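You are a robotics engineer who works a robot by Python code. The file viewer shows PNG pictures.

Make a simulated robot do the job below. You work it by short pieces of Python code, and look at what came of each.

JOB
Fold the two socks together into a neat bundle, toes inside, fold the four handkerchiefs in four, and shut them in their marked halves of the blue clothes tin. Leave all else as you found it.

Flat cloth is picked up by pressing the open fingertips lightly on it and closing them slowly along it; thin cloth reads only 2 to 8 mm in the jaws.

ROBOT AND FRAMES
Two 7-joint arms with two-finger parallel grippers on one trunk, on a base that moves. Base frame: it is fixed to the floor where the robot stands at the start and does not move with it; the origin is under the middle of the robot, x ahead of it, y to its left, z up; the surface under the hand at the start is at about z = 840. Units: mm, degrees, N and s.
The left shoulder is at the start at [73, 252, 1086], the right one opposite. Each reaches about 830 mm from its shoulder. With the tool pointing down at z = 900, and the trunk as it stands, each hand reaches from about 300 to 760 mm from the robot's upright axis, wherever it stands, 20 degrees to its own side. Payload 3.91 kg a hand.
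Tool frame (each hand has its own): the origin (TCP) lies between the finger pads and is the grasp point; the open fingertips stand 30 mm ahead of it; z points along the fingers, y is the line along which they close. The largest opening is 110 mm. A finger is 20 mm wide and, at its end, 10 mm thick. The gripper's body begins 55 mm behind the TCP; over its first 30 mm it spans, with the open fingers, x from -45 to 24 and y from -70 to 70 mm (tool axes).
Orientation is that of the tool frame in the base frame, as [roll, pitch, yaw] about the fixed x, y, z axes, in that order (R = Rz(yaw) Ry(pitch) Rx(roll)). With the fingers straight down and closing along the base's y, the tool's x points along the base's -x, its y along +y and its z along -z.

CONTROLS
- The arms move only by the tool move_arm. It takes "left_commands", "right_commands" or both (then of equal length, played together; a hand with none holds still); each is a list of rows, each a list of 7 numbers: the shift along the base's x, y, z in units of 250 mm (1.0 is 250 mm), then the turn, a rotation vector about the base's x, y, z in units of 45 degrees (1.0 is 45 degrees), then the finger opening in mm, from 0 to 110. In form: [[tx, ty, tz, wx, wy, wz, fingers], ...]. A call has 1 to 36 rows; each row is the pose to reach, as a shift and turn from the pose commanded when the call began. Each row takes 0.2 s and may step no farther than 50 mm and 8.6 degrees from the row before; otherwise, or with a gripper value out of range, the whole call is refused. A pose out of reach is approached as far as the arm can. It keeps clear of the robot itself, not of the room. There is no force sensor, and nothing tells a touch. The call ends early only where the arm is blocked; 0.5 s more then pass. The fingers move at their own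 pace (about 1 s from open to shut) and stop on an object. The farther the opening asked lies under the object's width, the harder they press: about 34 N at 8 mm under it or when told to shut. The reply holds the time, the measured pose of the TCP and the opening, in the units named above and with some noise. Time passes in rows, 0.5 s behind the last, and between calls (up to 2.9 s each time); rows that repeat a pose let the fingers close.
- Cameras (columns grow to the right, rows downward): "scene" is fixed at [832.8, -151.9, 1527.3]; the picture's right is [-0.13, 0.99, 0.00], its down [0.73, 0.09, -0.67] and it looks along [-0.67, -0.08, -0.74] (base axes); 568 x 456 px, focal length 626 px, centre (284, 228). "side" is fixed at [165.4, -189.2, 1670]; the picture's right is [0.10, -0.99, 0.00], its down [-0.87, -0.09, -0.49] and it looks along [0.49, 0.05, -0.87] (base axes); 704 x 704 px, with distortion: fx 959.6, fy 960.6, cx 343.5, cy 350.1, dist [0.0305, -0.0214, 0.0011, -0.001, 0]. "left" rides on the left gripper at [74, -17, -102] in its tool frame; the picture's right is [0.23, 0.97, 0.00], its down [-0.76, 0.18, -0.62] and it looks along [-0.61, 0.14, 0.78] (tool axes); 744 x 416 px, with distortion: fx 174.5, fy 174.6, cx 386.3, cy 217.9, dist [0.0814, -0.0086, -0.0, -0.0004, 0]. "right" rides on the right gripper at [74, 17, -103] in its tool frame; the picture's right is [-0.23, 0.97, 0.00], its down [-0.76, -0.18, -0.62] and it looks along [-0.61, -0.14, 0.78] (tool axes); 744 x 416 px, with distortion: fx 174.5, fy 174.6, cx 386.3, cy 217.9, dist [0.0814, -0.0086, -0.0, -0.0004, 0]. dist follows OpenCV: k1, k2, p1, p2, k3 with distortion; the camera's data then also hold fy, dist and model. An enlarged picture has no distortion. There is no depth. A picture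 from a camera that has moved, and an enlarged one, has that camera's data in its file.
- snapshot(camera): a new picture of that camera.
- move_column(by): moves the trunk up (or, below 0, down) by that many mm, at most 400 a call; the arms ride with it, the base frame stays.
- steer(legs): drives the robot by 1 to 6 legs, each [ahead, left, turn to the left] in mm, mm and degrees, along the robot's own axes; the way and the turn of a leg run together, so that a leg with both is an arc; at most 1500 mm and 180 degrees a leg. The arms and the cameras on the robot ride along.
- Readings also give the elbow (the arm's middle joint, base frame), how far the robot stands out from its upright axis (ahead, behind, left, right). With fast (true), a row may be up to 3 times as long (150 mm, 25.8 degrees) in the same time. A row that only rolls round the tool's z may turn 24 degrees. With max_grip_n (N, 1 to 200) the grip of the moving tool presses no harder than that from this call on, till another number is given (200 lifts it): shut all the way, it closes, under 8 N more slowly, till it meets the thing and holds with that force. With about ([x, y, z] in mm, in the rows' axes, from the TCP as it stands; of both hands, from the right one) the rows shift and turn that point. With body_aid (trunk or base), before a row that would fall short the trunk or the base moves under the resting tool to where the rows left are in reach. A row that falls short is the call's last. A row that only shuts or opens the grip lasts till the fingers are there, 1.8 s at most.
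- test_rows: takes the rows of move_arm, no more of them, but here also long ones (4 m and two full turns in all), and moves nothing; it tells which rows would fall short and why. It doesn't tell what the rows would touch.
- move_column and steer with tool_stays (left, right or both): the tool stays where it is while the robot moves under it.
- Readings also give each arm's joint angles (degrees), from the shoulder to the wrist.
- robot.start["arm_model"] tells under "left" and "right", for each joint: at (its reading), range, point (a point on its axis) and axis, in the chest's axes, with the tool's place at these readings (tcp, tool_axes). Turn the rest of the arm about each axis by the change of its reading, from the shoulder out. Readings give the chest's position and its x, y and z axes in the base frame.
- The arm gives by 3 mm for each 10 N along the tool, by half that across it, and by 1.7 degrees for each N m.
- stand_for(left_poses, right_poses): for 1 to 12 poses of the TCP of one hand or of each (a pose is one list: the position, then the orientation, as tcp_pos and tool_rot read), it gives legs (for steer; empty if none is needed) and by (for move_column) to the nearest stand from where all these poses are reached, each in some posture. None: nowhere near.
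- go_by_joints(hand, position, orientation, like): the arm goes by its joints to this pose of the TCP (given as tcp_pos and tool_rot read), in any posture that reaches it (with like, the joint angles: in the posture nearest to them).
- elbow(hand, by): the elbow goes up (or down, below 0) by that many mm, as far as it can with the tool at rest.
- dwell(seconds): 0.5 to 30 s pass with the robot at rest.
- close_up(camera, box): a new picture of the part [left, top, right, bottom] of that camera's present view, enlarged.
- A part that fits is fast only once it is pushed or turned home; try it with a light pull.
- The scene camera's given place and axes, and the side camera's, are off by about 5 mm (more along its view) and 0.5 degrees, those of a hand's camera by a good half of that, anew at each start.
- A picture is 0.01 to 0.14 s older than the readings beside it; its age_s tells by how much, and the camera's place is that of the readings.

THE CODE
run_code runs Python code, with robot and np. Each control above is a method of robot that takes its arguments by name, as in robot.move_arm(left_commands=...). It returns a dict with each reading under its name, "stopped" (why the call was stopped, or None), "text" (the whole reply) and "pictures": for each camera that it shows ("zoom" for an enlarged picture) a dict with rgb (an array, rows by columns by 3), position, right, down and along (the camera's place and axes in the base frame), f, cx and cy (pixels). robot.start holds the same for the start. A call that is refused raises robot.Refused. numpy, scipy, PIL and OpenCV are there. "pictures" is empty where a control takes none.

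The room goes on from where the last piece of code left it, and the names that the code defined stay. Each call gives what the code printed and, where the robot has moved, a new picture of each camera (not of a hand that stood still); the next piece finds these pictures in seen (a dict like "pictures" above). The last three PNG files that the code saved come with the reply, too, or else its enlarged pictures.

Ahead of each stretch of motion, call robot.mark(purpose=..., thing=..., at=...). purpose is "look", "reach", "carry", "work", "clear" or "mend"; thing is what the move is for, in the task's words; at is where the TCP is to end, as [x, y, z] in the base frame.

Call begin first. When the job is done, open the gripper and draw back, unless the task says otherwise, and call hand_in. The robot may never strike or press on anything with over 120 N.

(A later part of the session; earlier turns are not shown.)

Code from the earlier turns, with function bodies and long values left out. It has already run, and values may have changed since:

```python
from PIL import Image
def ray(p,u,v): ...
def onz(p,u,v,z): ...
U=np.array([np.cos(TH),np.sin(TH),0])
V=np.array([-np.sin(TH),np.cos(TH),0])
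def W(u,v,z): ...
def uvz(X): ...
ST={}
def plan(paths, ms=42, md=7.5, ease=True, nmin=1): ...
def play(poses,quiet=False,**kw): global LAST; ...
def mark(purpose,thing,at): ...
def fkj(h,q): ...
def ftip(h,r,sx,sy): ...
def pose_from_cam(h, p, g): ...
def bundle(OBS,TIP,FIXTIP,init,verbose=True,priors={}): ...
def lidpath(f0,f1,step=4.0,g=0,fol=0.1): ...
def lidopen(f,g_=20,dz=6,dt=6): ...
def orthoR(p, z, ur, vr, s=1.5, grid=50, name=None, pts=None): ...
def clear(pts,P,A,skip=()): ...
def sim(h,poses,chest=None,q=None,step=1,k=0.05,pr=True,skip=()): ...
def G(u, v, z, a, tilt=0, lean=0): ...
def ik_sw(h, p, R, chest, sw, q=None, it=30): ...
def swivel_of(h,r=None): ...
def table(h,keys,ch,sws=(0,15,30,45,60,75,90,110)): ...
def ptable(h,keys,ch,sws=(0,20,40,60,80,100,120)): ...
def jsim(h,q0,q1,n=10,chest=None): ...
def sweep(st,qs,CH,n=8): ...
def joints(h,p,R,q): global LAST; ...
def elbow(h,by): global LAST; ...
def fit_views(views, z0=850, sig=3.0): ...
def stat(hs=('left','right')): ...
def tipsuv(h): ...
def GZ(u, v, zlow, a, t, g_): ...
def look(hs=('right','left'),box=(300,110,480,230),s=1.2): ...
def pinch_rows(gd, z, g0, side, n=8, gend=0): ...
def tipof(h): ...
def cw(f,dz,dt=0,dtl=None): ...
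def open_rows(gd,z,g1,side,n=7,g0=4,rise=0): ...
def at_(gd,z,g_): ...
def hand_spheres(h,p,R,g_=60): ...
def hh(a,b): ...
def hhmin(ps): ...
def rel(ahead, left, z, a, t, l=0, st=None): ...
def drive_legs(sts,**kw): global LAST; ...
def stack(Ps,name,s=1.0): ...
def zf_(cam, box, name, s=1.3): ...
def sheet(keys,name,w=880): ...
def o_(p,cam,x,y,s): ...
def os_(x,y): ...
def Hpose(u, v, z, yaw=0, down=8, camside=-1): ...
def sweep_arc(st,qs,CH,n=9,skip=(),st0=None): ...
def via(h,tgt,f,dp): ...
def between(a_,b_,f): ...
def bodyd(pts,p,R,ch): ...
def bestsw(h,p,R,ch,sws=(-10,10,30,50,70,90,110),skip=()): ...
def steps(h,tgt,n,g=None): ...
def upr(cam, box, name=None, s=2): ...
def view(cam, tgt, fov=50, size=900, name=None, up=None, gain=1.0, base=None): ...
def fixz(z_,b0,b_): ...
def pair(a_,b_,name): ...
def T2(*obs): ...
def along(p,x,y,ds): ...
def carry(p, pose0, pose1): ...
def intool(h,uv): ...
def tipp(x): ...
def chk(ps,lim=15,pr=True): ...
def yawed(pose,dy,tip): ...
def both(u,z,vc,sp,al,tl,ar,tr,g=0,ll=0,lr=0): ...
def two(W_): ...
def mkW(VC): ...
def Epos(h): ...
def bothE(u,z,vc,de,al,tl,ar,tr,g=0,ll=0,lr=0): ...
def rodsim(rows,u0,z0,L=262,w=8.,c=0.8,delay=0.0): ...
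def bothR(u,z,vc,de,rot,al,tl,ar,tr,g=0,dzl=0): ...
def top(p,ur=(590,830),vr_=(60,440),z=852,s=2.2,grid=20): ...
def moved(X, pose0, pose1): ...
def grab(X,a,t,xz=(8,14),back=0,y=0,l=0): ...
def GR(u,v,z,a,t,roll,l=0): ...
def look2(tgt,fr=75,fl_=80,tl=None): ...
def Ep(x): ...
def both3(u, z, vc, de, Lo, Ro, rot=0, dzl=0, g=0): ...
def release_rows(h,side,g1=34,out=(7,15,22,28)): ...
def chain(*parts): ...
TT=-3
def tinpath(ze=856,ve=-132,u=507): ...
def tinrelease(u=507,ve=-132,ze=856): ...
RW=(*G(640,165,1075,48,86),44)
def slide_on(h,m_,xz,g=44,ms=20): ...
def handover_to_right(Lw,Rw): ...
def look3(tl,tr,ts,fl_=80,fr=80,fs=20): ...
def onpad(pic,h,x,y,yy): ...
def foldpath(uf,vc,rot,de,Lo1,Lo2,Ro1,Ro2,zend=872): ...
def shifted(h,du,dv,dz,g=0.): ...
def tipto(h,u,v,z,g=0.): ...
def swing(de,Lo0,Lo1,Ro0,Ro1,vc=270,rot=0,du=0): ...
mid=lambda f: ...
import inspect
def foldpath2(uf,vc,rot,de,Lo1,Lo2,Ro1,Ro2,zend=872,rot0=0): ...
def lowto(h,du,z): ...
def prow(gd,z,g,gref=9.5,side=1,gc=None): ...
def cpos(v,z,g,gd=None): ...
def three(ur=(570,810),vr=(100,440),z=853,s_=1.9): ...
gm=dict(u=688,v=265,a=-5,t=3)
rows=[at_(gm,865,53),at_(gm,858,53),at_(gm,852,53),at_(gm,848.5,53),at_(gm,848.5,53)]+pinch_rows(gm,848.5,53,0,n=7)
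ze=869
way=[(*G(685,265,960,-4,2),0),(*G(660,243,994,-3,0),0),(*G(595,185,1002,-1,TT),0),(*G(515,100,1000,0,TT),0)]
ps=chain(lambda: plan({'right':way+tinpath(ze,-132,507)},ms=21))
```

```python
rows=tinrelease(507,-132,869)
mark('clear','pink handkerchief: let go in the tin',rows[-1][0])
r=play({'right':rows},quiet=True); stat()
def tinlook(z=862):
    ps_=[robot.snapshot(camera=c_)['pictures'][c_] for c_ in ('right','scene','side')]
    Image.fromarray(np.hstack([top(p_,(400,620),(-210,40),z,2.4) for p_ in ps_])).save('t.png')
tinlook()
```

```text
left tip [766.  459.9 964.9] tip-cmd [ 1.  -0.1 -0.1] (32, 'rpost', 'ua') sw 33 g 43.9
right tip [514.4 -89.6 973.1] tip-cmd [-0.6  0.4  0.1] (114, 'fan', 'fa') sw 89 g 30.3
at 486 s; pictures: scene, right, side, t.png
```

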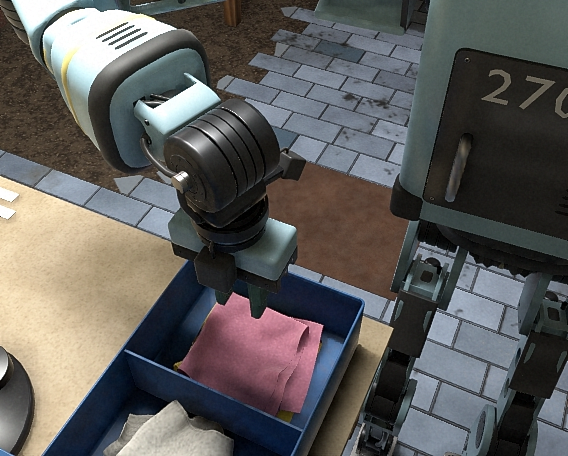

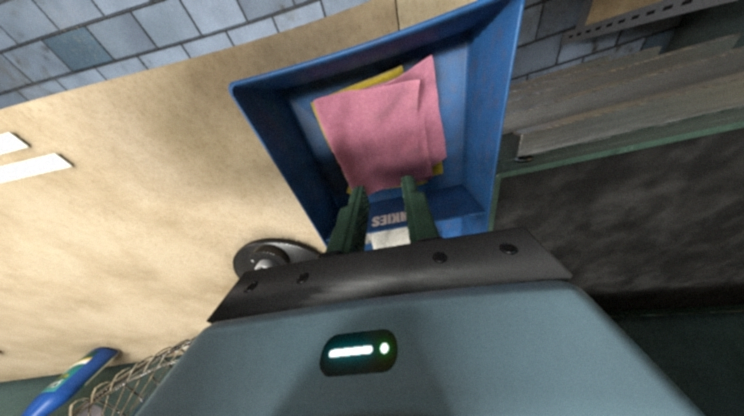

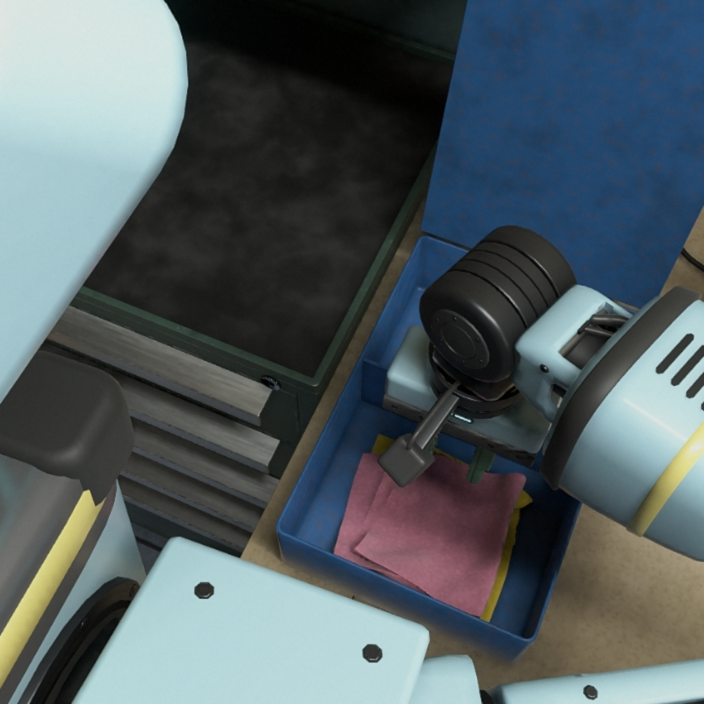

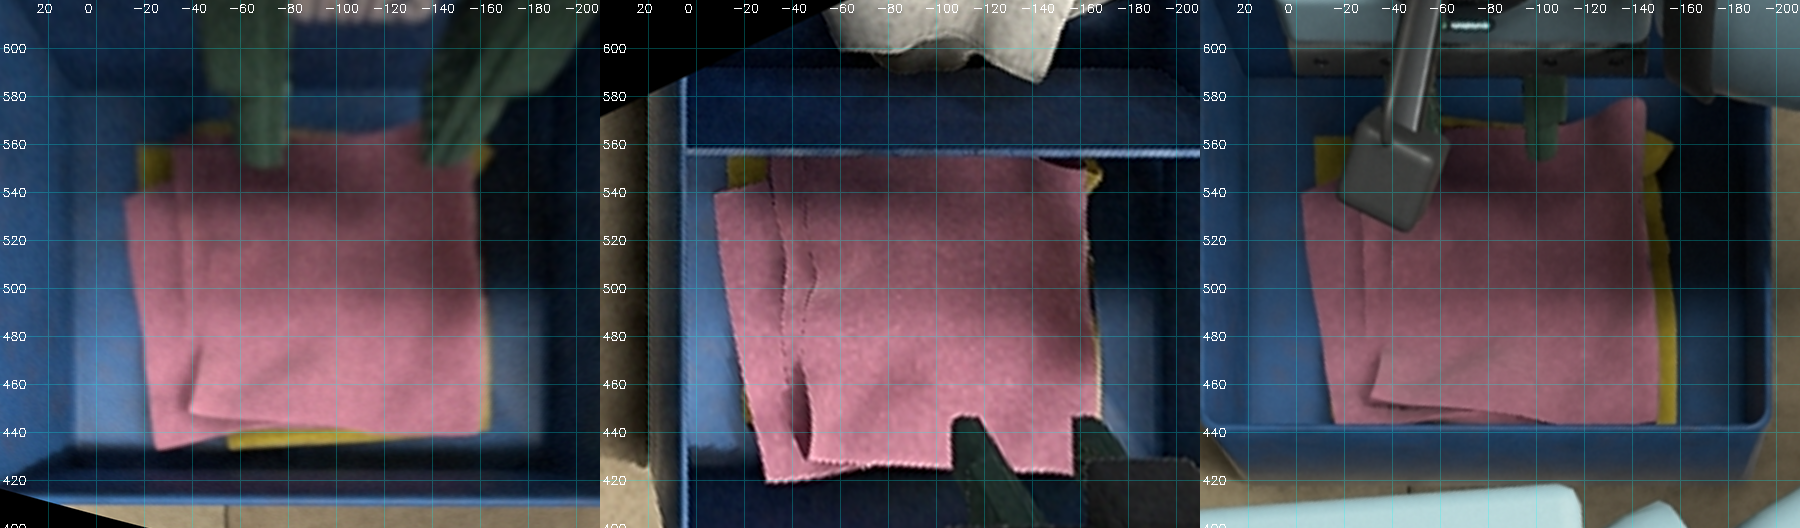

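```python
PL=[(*G(752,452,1005,-32,34),46),(*G(742,440,1075,-22,48),48),(*G(740,415,1160,-12,57),50),(*G(765,365,1255,-4,62),52)]
PR=[(*G(545,0,988,5,0),34),(*G(620,110,1020,22,22),38),(*G(655,155,1058,40,58),42),(*RW[:2],44)]
ps=plan({'left':PL,'right':PR},ms=36)
print(chk(ps,lim=12))
```

```text
left clear (32, 'rb3', 'ua', 0) margin 15 err 0.0 body 239 q [  62.   12.  -22.  114.   16. -100.   23.] elb [ 465.  497. 1094.]
right clear (69, 'fan', 'ua', 6) margin 11 err 0.0 body 159 q [ 53.  48. -76. 129. -24. -34.  79.] elb [ 422. -298. 1094.]
rows 17 hand-hand 212
True
at 486 s; pictures: none, as the robot has not moved
```

```python
mark('reach','blue handkerchief on the shelf',PL[-1][0])
r=play(ps,quiet=True,max_grip_n=25); stat()
B1=view('left',(915,280,1205),fov=60,size=900,gain=1.4,name='p.png')
Bs=view('side',(915,200,1205),fov=30,size=900,gain=1.4,name='s.png')
```

```text
left tip [ 766.3  364.8 1255.3] tip-cmd [ 1.3 -0.2  0.3] (91, 'rpost', 'ua') sw 25 g 51.0
right tip [ 639.5  164.9 1074.7] tip-cmd [-0.5 -0.1 -0.3] (86, 'tin', 'hand') sw 73 g 44.0
at 490 s; pictures: scene, right, left, side, p.png, s.png
```

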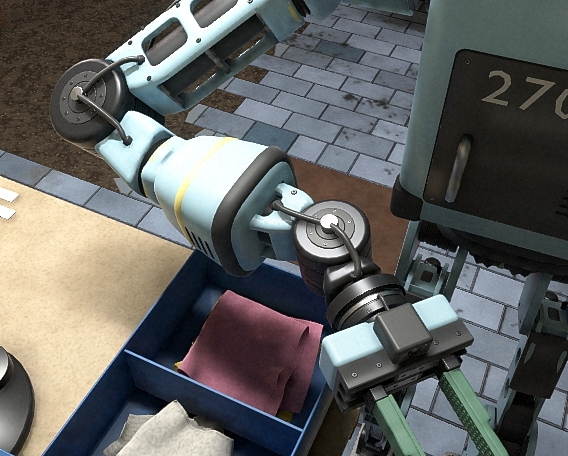

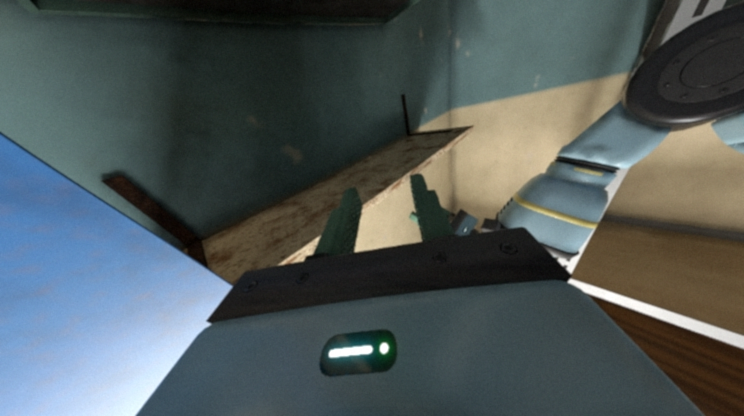

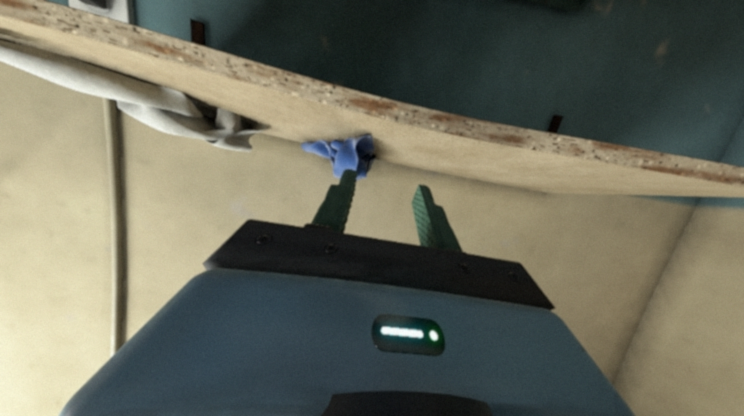

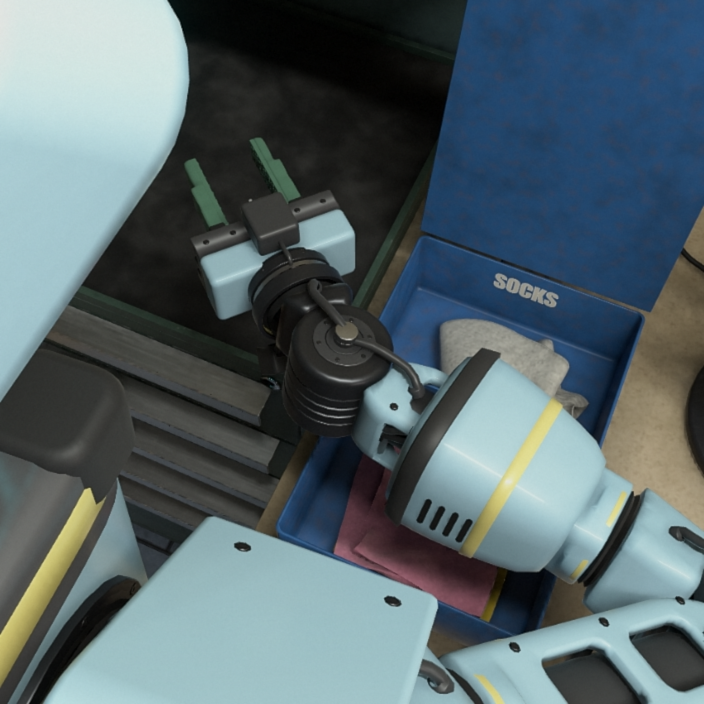

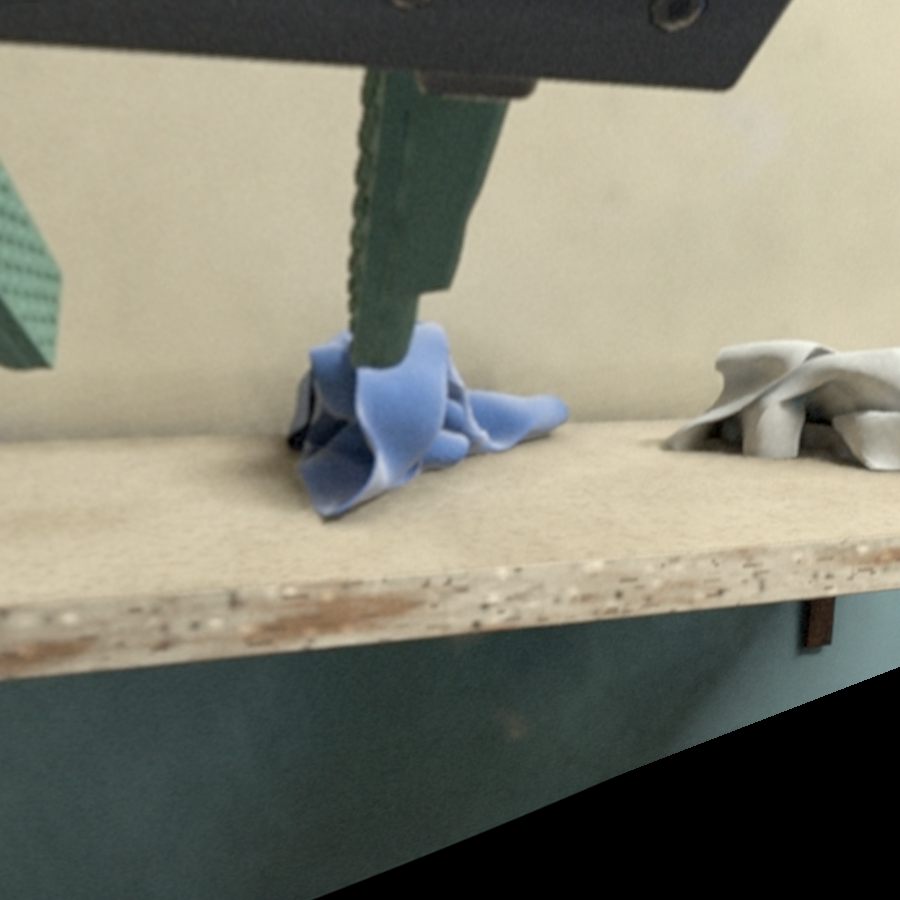

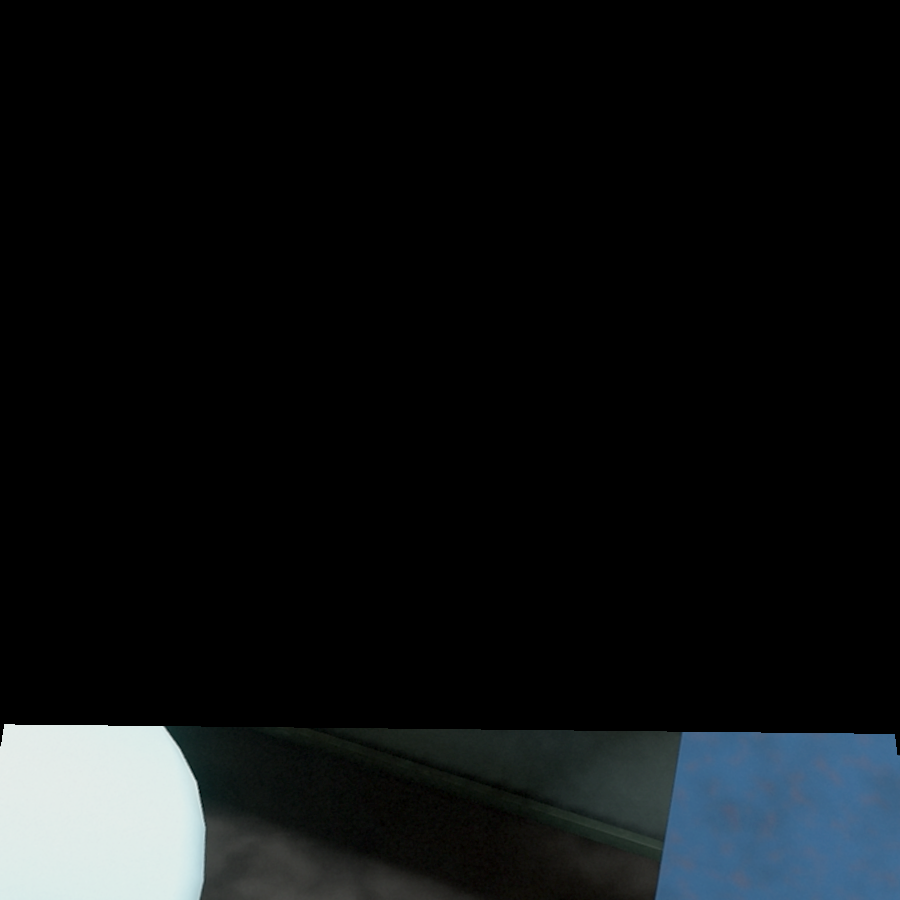

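```python
for px in ((328,517),(420,476),(465,462),(500,452),(565,425),(290,447),(300,480),(668,447),(770,458),(880,470)):
    print(px,uvz(onz(B1,*px,1193)).round())
gb=dict(u=898,v=320,a=-8,t=48)
PL=[(*G(820,342,1262,-6,57),52),(*G(868,327,1240,-8,50),54),at_(gb,1212,56)]
ps=plan({'left':PL},ms=26); print(chk(ps,lim=8))
```

```text
(328, 517) [ 861.  334. 1193.]
(420, 476) [ 924.  290. 1193.]
(465, 462) [ 952.  263. 1193.]
(500, 452) [ 976.  238. 1193.]
(565, 425) [1072.  164. 1193.]
(290, 447) [1019.  339. 1193.]
(300, 480) [ 927.  339. 1193.]
(668, 447) [ 971.  149. 1193.]
(770, 458) [ 927.  120. 1193.]
(880, 470) [ 888.   95. 1193.]
left clear (59, 'wshelf', 'hand', 6) margin 16 err 0.0 body 237 q [ 79.   1. -25.  68.  19. -86.  14.] elb [ 510.  437. 1179.]
rows 7 hand-hand 213
True
at 490 s; pictures: none, as the robot has not moved
```

```python
gb=dict(u=892,v=324,a=-8,t=48)
PL=[(*G(820,342,1258,-6,57),54),(*G(862,329,1232,-8,50),58),at_(gb,1197,58)]
ps=chain(lambda:plan({'left':PL},ms=24), lambda:{'left':pinch_rows(gb,1197,58,0,n=4)})
if chk(ps,lim=5):
    mark('reach','blue handkerchief: pinch a fold',PL[-1][0])
    r=play(ps,quiet=True,max_grip_n=25); stat()
    B2=view('left',(895,315,1210),fov=70,size=900,gain=1.4,name='p.png')
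```

```text
left clear (54, 'wshelf', 'hand', 7) margin 16 err 0.0 body 237 q [ 76.   2. -25.  71.  19. -86.  14.] elb [ 505.  443. 1163.]
rows 14 hand-hand 212
left tip [ 892.7  323.9 1204.6] tip-cmd [ 0.7 -0.1  0.1] (53, 'wshelf', 'hand') sw 24 g 8.7
right tip [ 639.4  164.5 1074.5] tip-cmd [-0.6 -0.5 -0.5] (86, 'tin', 'hand') sw 73 g 44.0
at 494 s; pictures: scene, left, side, p.png
```

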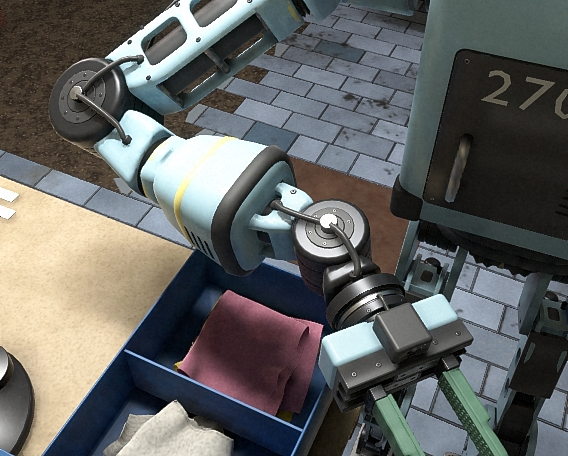

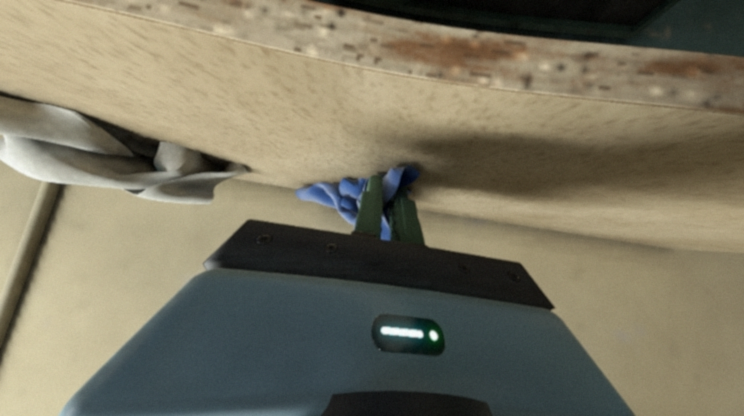

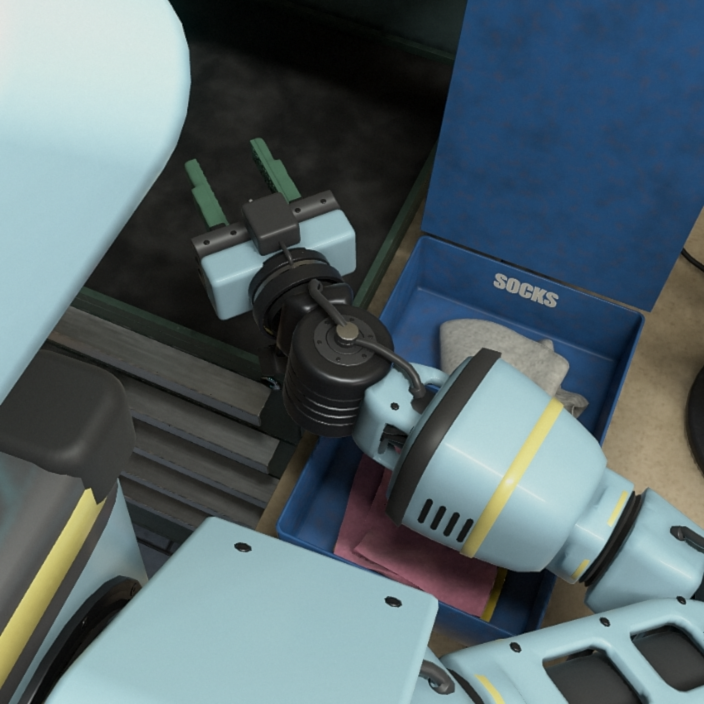

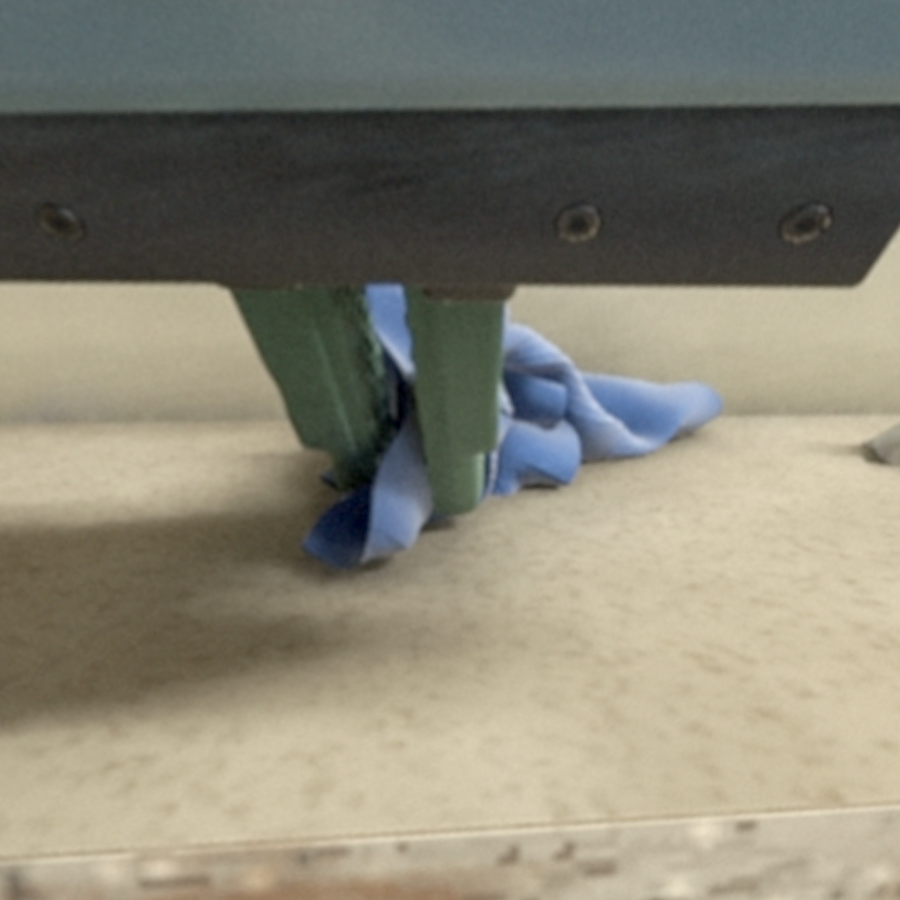

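```python
PL=[(*G(875,324,1245,-8,52),0),(*G(810,312,1295,-12,62),0),(*G(720,285,1315,-18,71),0),(*G(665,268,1318,-22,74),0)]
ps=plan({'left':PL},ms=24)
if chk(ps,lim=8):
    mark('carry','blue handkerchief: lift it off the shelf',PL[-1][0])
    r=play(ps,quiet=True); stat()
    Lv,Rv,Sv=look3((700,268,1200),(680,262,1130),(680,262,1120),fl_=100,fr=100,fs=30)
```

```text
left clear (64, 'wshelf', 'hand', 0) margin 12 err 0.0 body 149 q [  63.    6.  -23.  132.   23. -103.   23.] elb [ 472.  464. 1093.]
rows 13 hand-hand 215
left tip [ 666.   267.6 1317.9] tip-cmd [ 1.  -0.4 -0.1] (128, 'rb3', 'ua') sw 23 g 8.7
right tip [ 639.5  164.4 1074.4] tip-cmd [-0.5 -0.6 -0.6] (86, 'tin', 'hand') sw 73 g 44.0
at 499 s; pictures: scene, left, side, p.png, s.png
```

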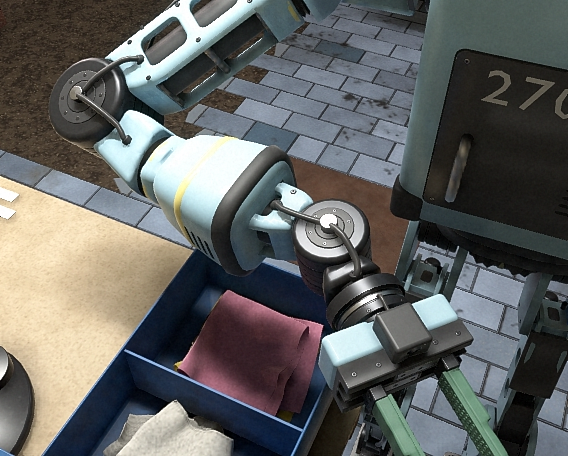

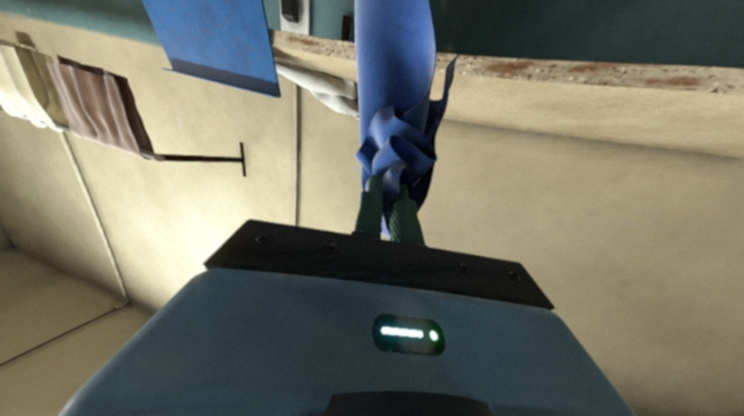

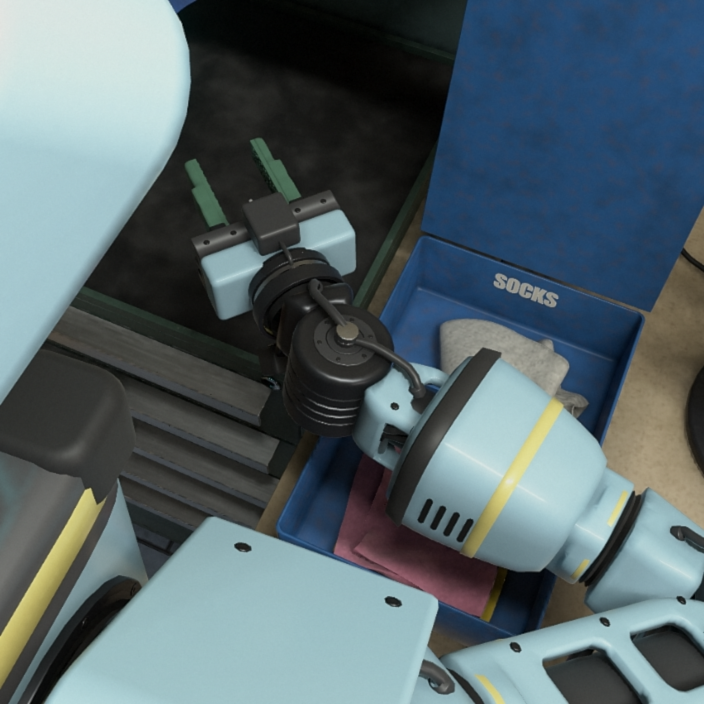

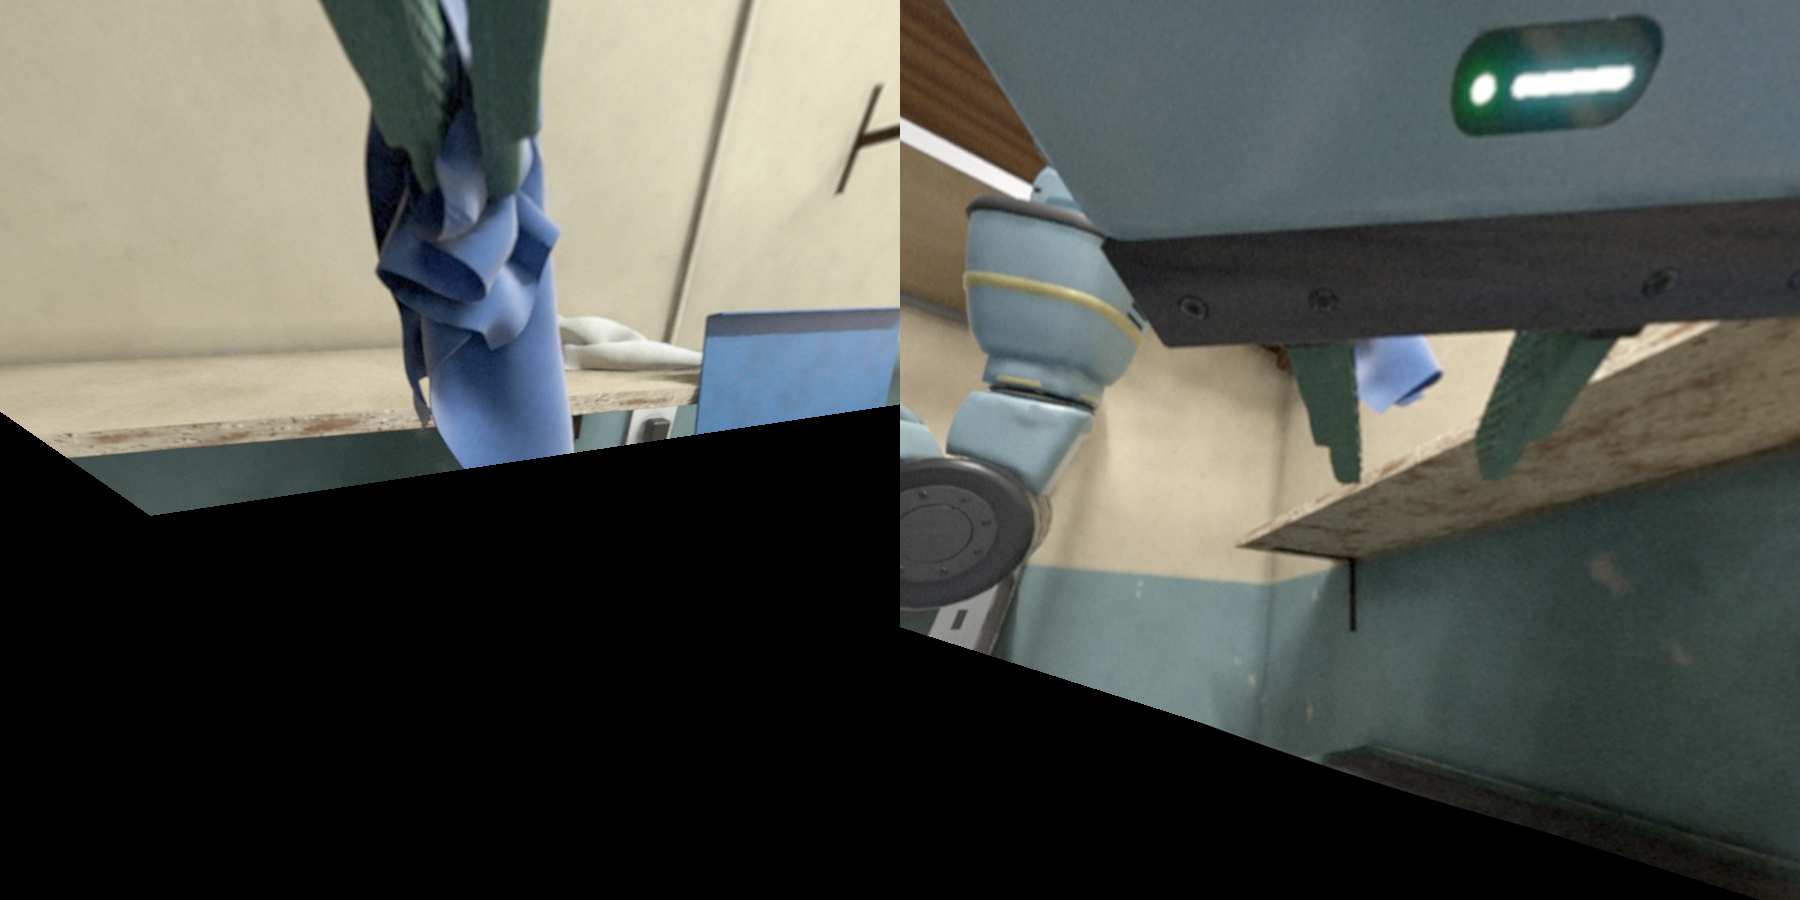

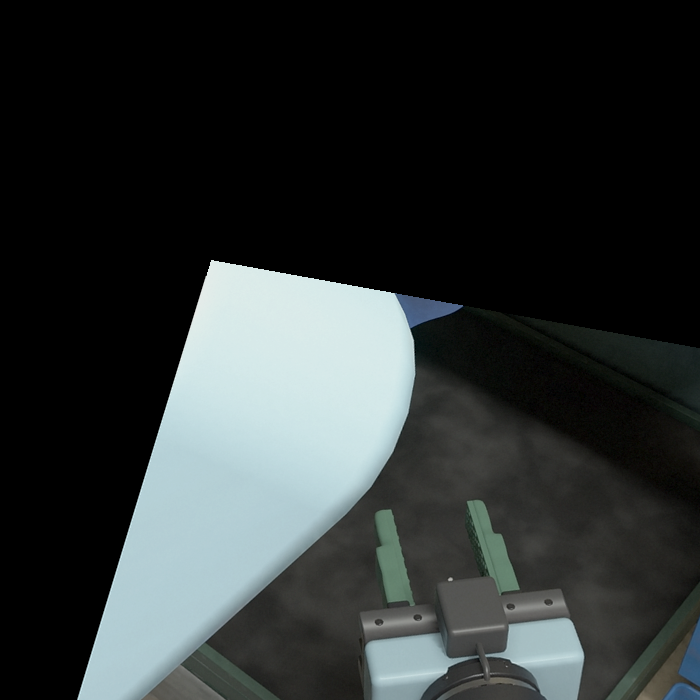

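```python
Rv=view('right',(675,262,1150),fov=30,size=800,gain=1.2); Sv=view('side',(672,262,1140),fov=10,size=800,gain=1.6); pair(Rv,Sv,'p.png')
```

```text
at 500 s; pictures: p.png
```

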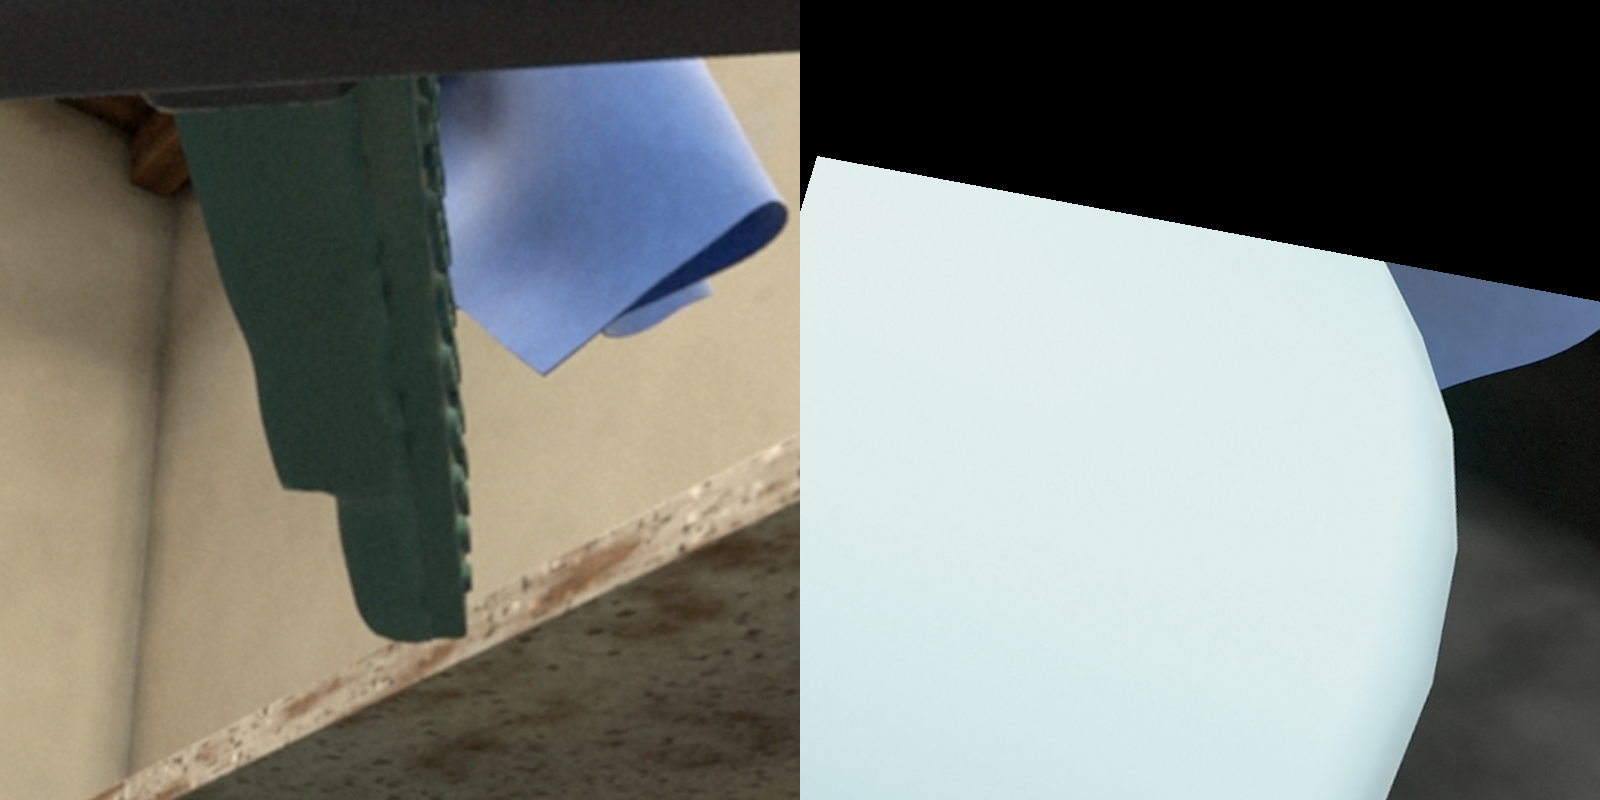

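```python
RvA=Rv; LA=tuple(ST['left'])
PL=[(*G(672,243,1258,-22,74),0)]
ps=plan({'left':PL},ms=16)
if chk(ps,lim=8):
    mark('carry','blue handkerchief: offer its lowest corner to the right hand',PL[-1][0])
    r=play(ps,quiet=True); stat()
    Rv=view('right',(675,240,1100),fov=44,size=800,gain=1.2); Sv=view('side',(672,238,1100),fov=14,size=800,gain=1.6); pair(Rv,Sv,'p.png')
```

```text
left clear (125, 'rpost', 'ua', 2) margin 11 err 0.0 body 150 q [ 53.   7. -29. 133.  15. -94.  23.] elb [ 439.  460. 1045.]
rows 6 hand-hand 158
left tip [ 673.4  243.1 1258.2] tip-cmd [1.4 0.1 0.2] (128, 'rpost', 'ua') sw 25 g 8.7
right tip [ 639.5  164.4 1074.5] tip-cmd [-0.5 -0.6 -0.5] (86, 'tin', 'hand') sw 73 g 44.0
at 502 s; pictures: scene, left, side, p.png
```

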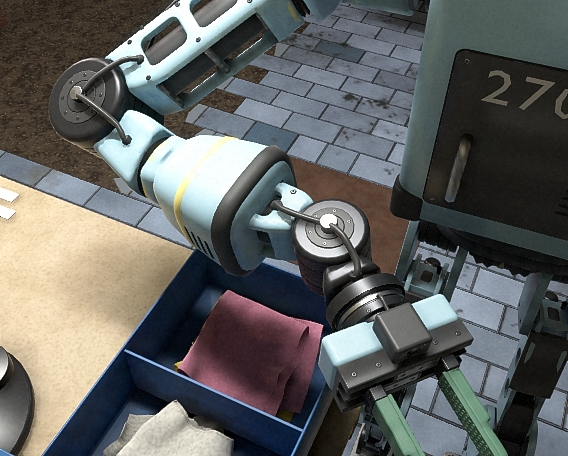

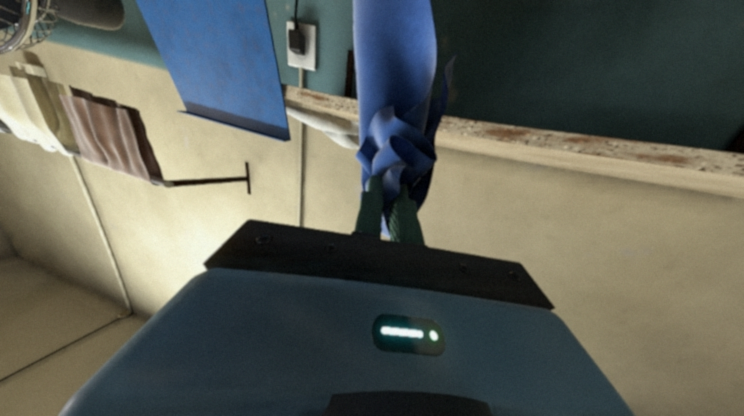

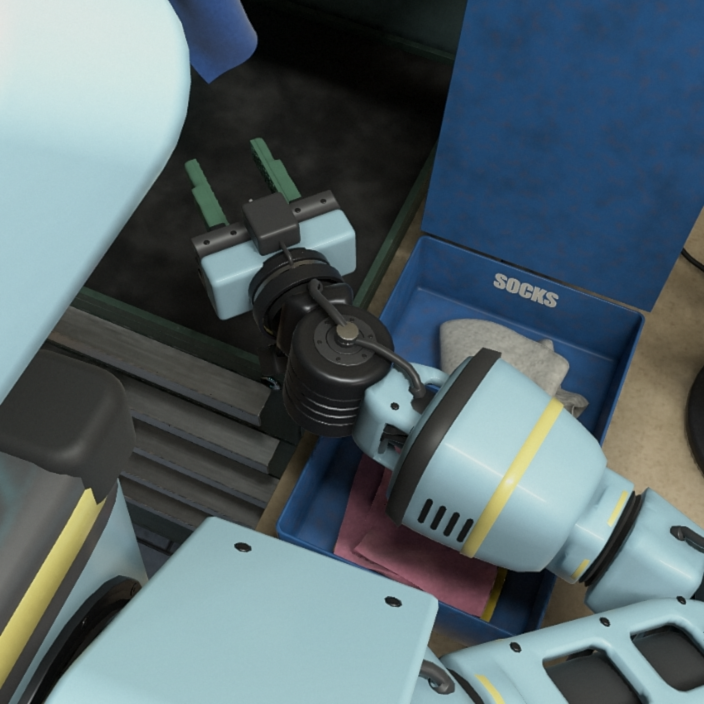

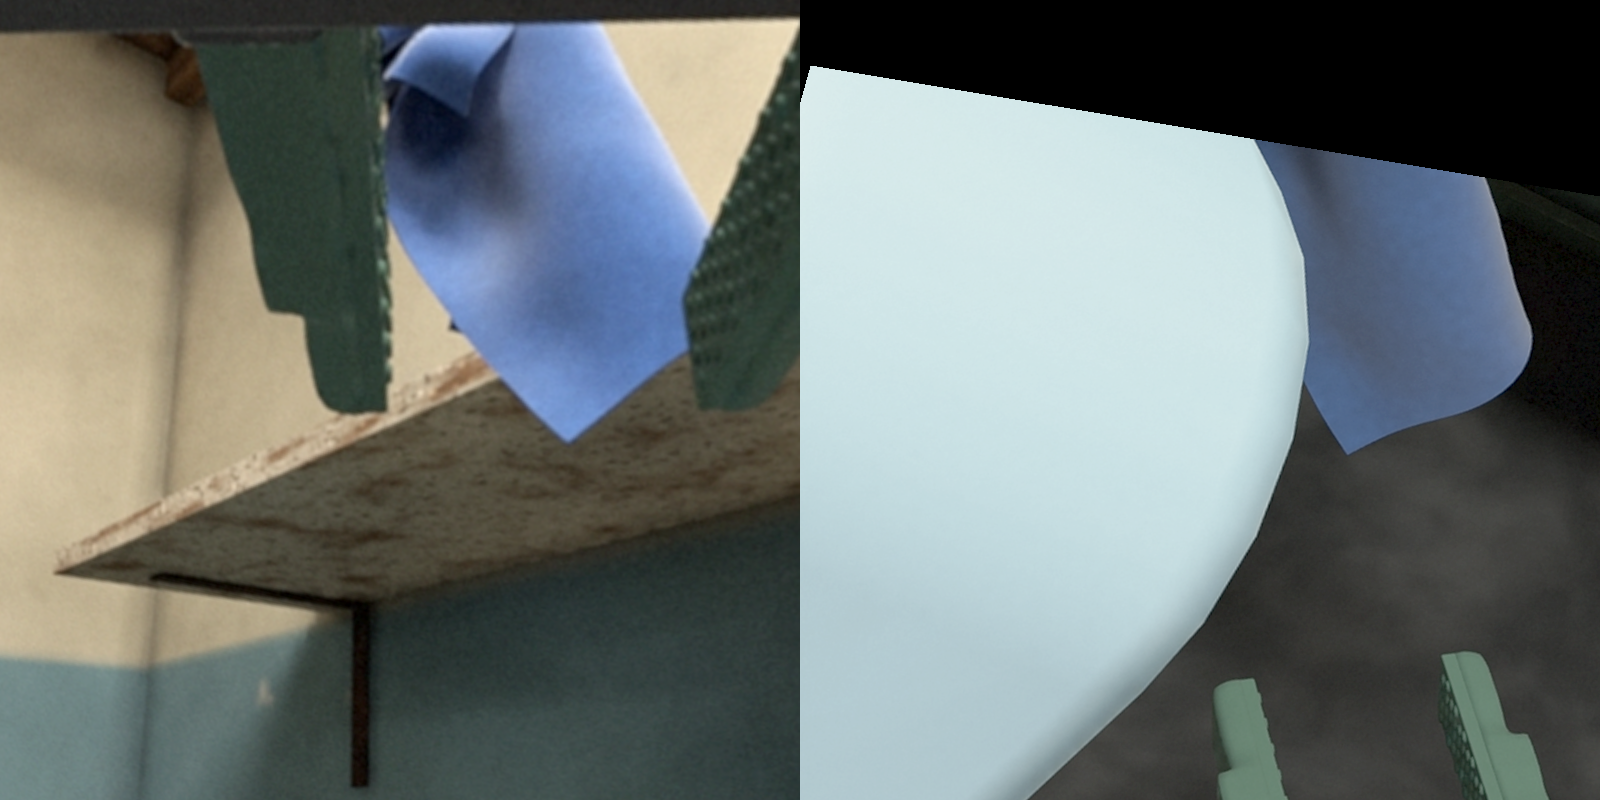

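```python
C,e=T2((Rv,569,443),(Sv,547,454)); print(C,e)
def edgedir(A,a0,a1,B,b0,b1):
    na=np.cross(ray(A,*a0)[1],ray(A,*a1)[1]); nb=np.cross(ray(B,*b0)[1],ray(B,*b1)[1]); na/=np.linalg.norm(na); nb/=np.linalg.norm(nb)
    d=np.cross(na,nb); q=np.linalg.norm(d); d/=q
    if d@(ray(A,*a1)[1]-ray(A,*a0)[1])<0: d=-d
    return np.array([d@U,d@V,d[2]]),round(q,2)
e1,q1=edgedir(Rv,(569,443),(650,378),Sv,(547,454),(620,420)); e2,q2=edgedir(Rv,(569,443),(480,347),Sv,(547,454),(505,380))
print(e1.round(2),q1,e2.round(2),q2,np.degrees(np.arccos(e1@e2)),np.cross(e1,e2).round(2))
```

```text
[ 693.5  206.1 1083.9] [1.0, 1.0]
[ 0.5 -0.7  0.6] 0.84 [0.  0.6 0.8] 0.55 86.85707724129463 [-0.9 -0.4  0.3]
at 502 s; pictures: none, as the robot has not moved
```

```python
L1=G(676,282,1259,-57,74)
Xc=uvz(moved(W(*C),ST['left'][:2],L1)); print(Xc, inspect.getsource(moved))
for aR in (62,68):
    Rg=grab(Xc,aR,98,(8,14),back=52)
    ps=plan({'left':[(*L1,0)],'right':[(*Rg,44)]},ms=14,md=5); print(aR,chk(ps,lim=10),uvz(Rg[0]).round())
```

```text
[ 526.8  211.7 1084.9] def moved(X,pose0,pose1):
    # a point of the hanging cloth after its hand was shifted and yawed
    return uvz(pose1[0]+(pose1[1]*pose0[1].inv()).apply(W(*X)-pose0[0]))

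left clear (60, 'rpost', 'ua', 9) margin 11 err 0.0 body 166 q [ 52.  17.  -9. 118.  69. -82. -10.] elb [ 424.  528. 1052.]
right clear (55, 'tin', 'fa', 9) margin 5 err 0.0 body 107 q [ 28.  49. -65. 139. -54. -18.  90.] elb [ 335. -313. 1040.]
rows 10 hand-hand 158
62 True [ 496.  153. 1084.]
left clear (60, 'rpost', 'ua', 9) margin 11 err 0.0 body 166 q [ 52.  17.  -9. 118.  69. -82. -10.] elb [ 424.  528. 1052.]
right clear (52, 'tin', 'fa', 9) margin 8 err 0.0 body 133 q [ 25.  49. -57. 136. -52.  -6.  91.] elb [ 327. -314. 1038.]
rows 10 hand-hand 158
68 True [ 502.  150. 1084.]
at 502 s; pictures: none, as the robot has not moved
```

```python
Xc=moved(C,ST['left'][:2],L1); print(Xc)
for aR in (58,64,70):
    Rg=grab(Xc,aR,98,(8,14),back=52)
    ps=plan({'left':[(*L1,0)],'right':[(*Rg,44)]},ms=14,md=5); print(aR,chk(ps,lim=10),uvz(Rg[0]).round())
```

```text
[ 672.4  239.4 1084.9]
left clear (59, 'rpost', 'ua', 7) margin 11 err 0.0 body 167 q [ 52.  17.  -9. 118.  69. -82.  -9.] elb [ 424.  528. 1052.]
right clear (44, 'tin', 'fa', 7) margin 16 err 0.0 body 189 q [ 41.  37. -61. 116. -42. -10.  88.] elb [ 405. -254. 1033.]
rows 8 hand-hand 160
58 True [ 637.  183. 1084.]
left clear (59, 'rpost', 'ua', 7) margin 11 err 0.0 body 167 q [ 52.  17.  -9. 118.  69. -82.  -9.] elb [ 424.  528. 1052.]
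right clear (45, 'tin', 'fa', 7) margin 16 err 0.0 body 191 q [ 41.  37. -57. 113. -39.   0.  87.] elb [ 405. -255. 1034.]
rows 8 hand-hand 161
64 True [ 643.  180. 1084.]
left clear (59, 'rpost', 'ua', 7) margin 11 err 0.0 body 167 q [ 52.  17.  -9. 118.  69. -82.  -9.] elb [ 424.  528. 1052.]
right clear (47, 'tin', 'fa', 7) margin 16 err 0.0 body 192 q [ 42.  37. -56. 109. -35.  10.  85.] elb [ 411. -254. 1039.]
rows 8 hand-hand 161
70 True [ 650.  177. 1084.]
at 502 s; pictures: none, as the robot has not moved
```

```python
Rg=grab(Xc,64,98,(8,14),back=52)
ps=plan({'left':[(*L1,0)],'right':[(*Rg,44)]},ms=14,md=4.5)
mark('reach','blue handkerchief: its lowest corner',Rg[0])
r=play(ps,quiet=True); stat()
Rv=view('right',tuple(Xc+[0,0,15]),fov=44,size=800,gain=1.2); Sv=view('side',tuple(Xc),fov=14,size=800,gain=1.6); pair(Rv,Sv,'p.png')
```

```text
left tip [ 676.4  282.  1259.2] tip-cmd [0.4 0.  0.2] (61, 'rpost', 'ua') sw 19 g 8.0
right tip [ 655.4  205.4 1087.4] tip-cmd [-0.9 -1.  -0.4] (45, 'tin', 'fa') sw 59 g 44.0
at 505 s; pictures: scene, right, left, side, p.png
```

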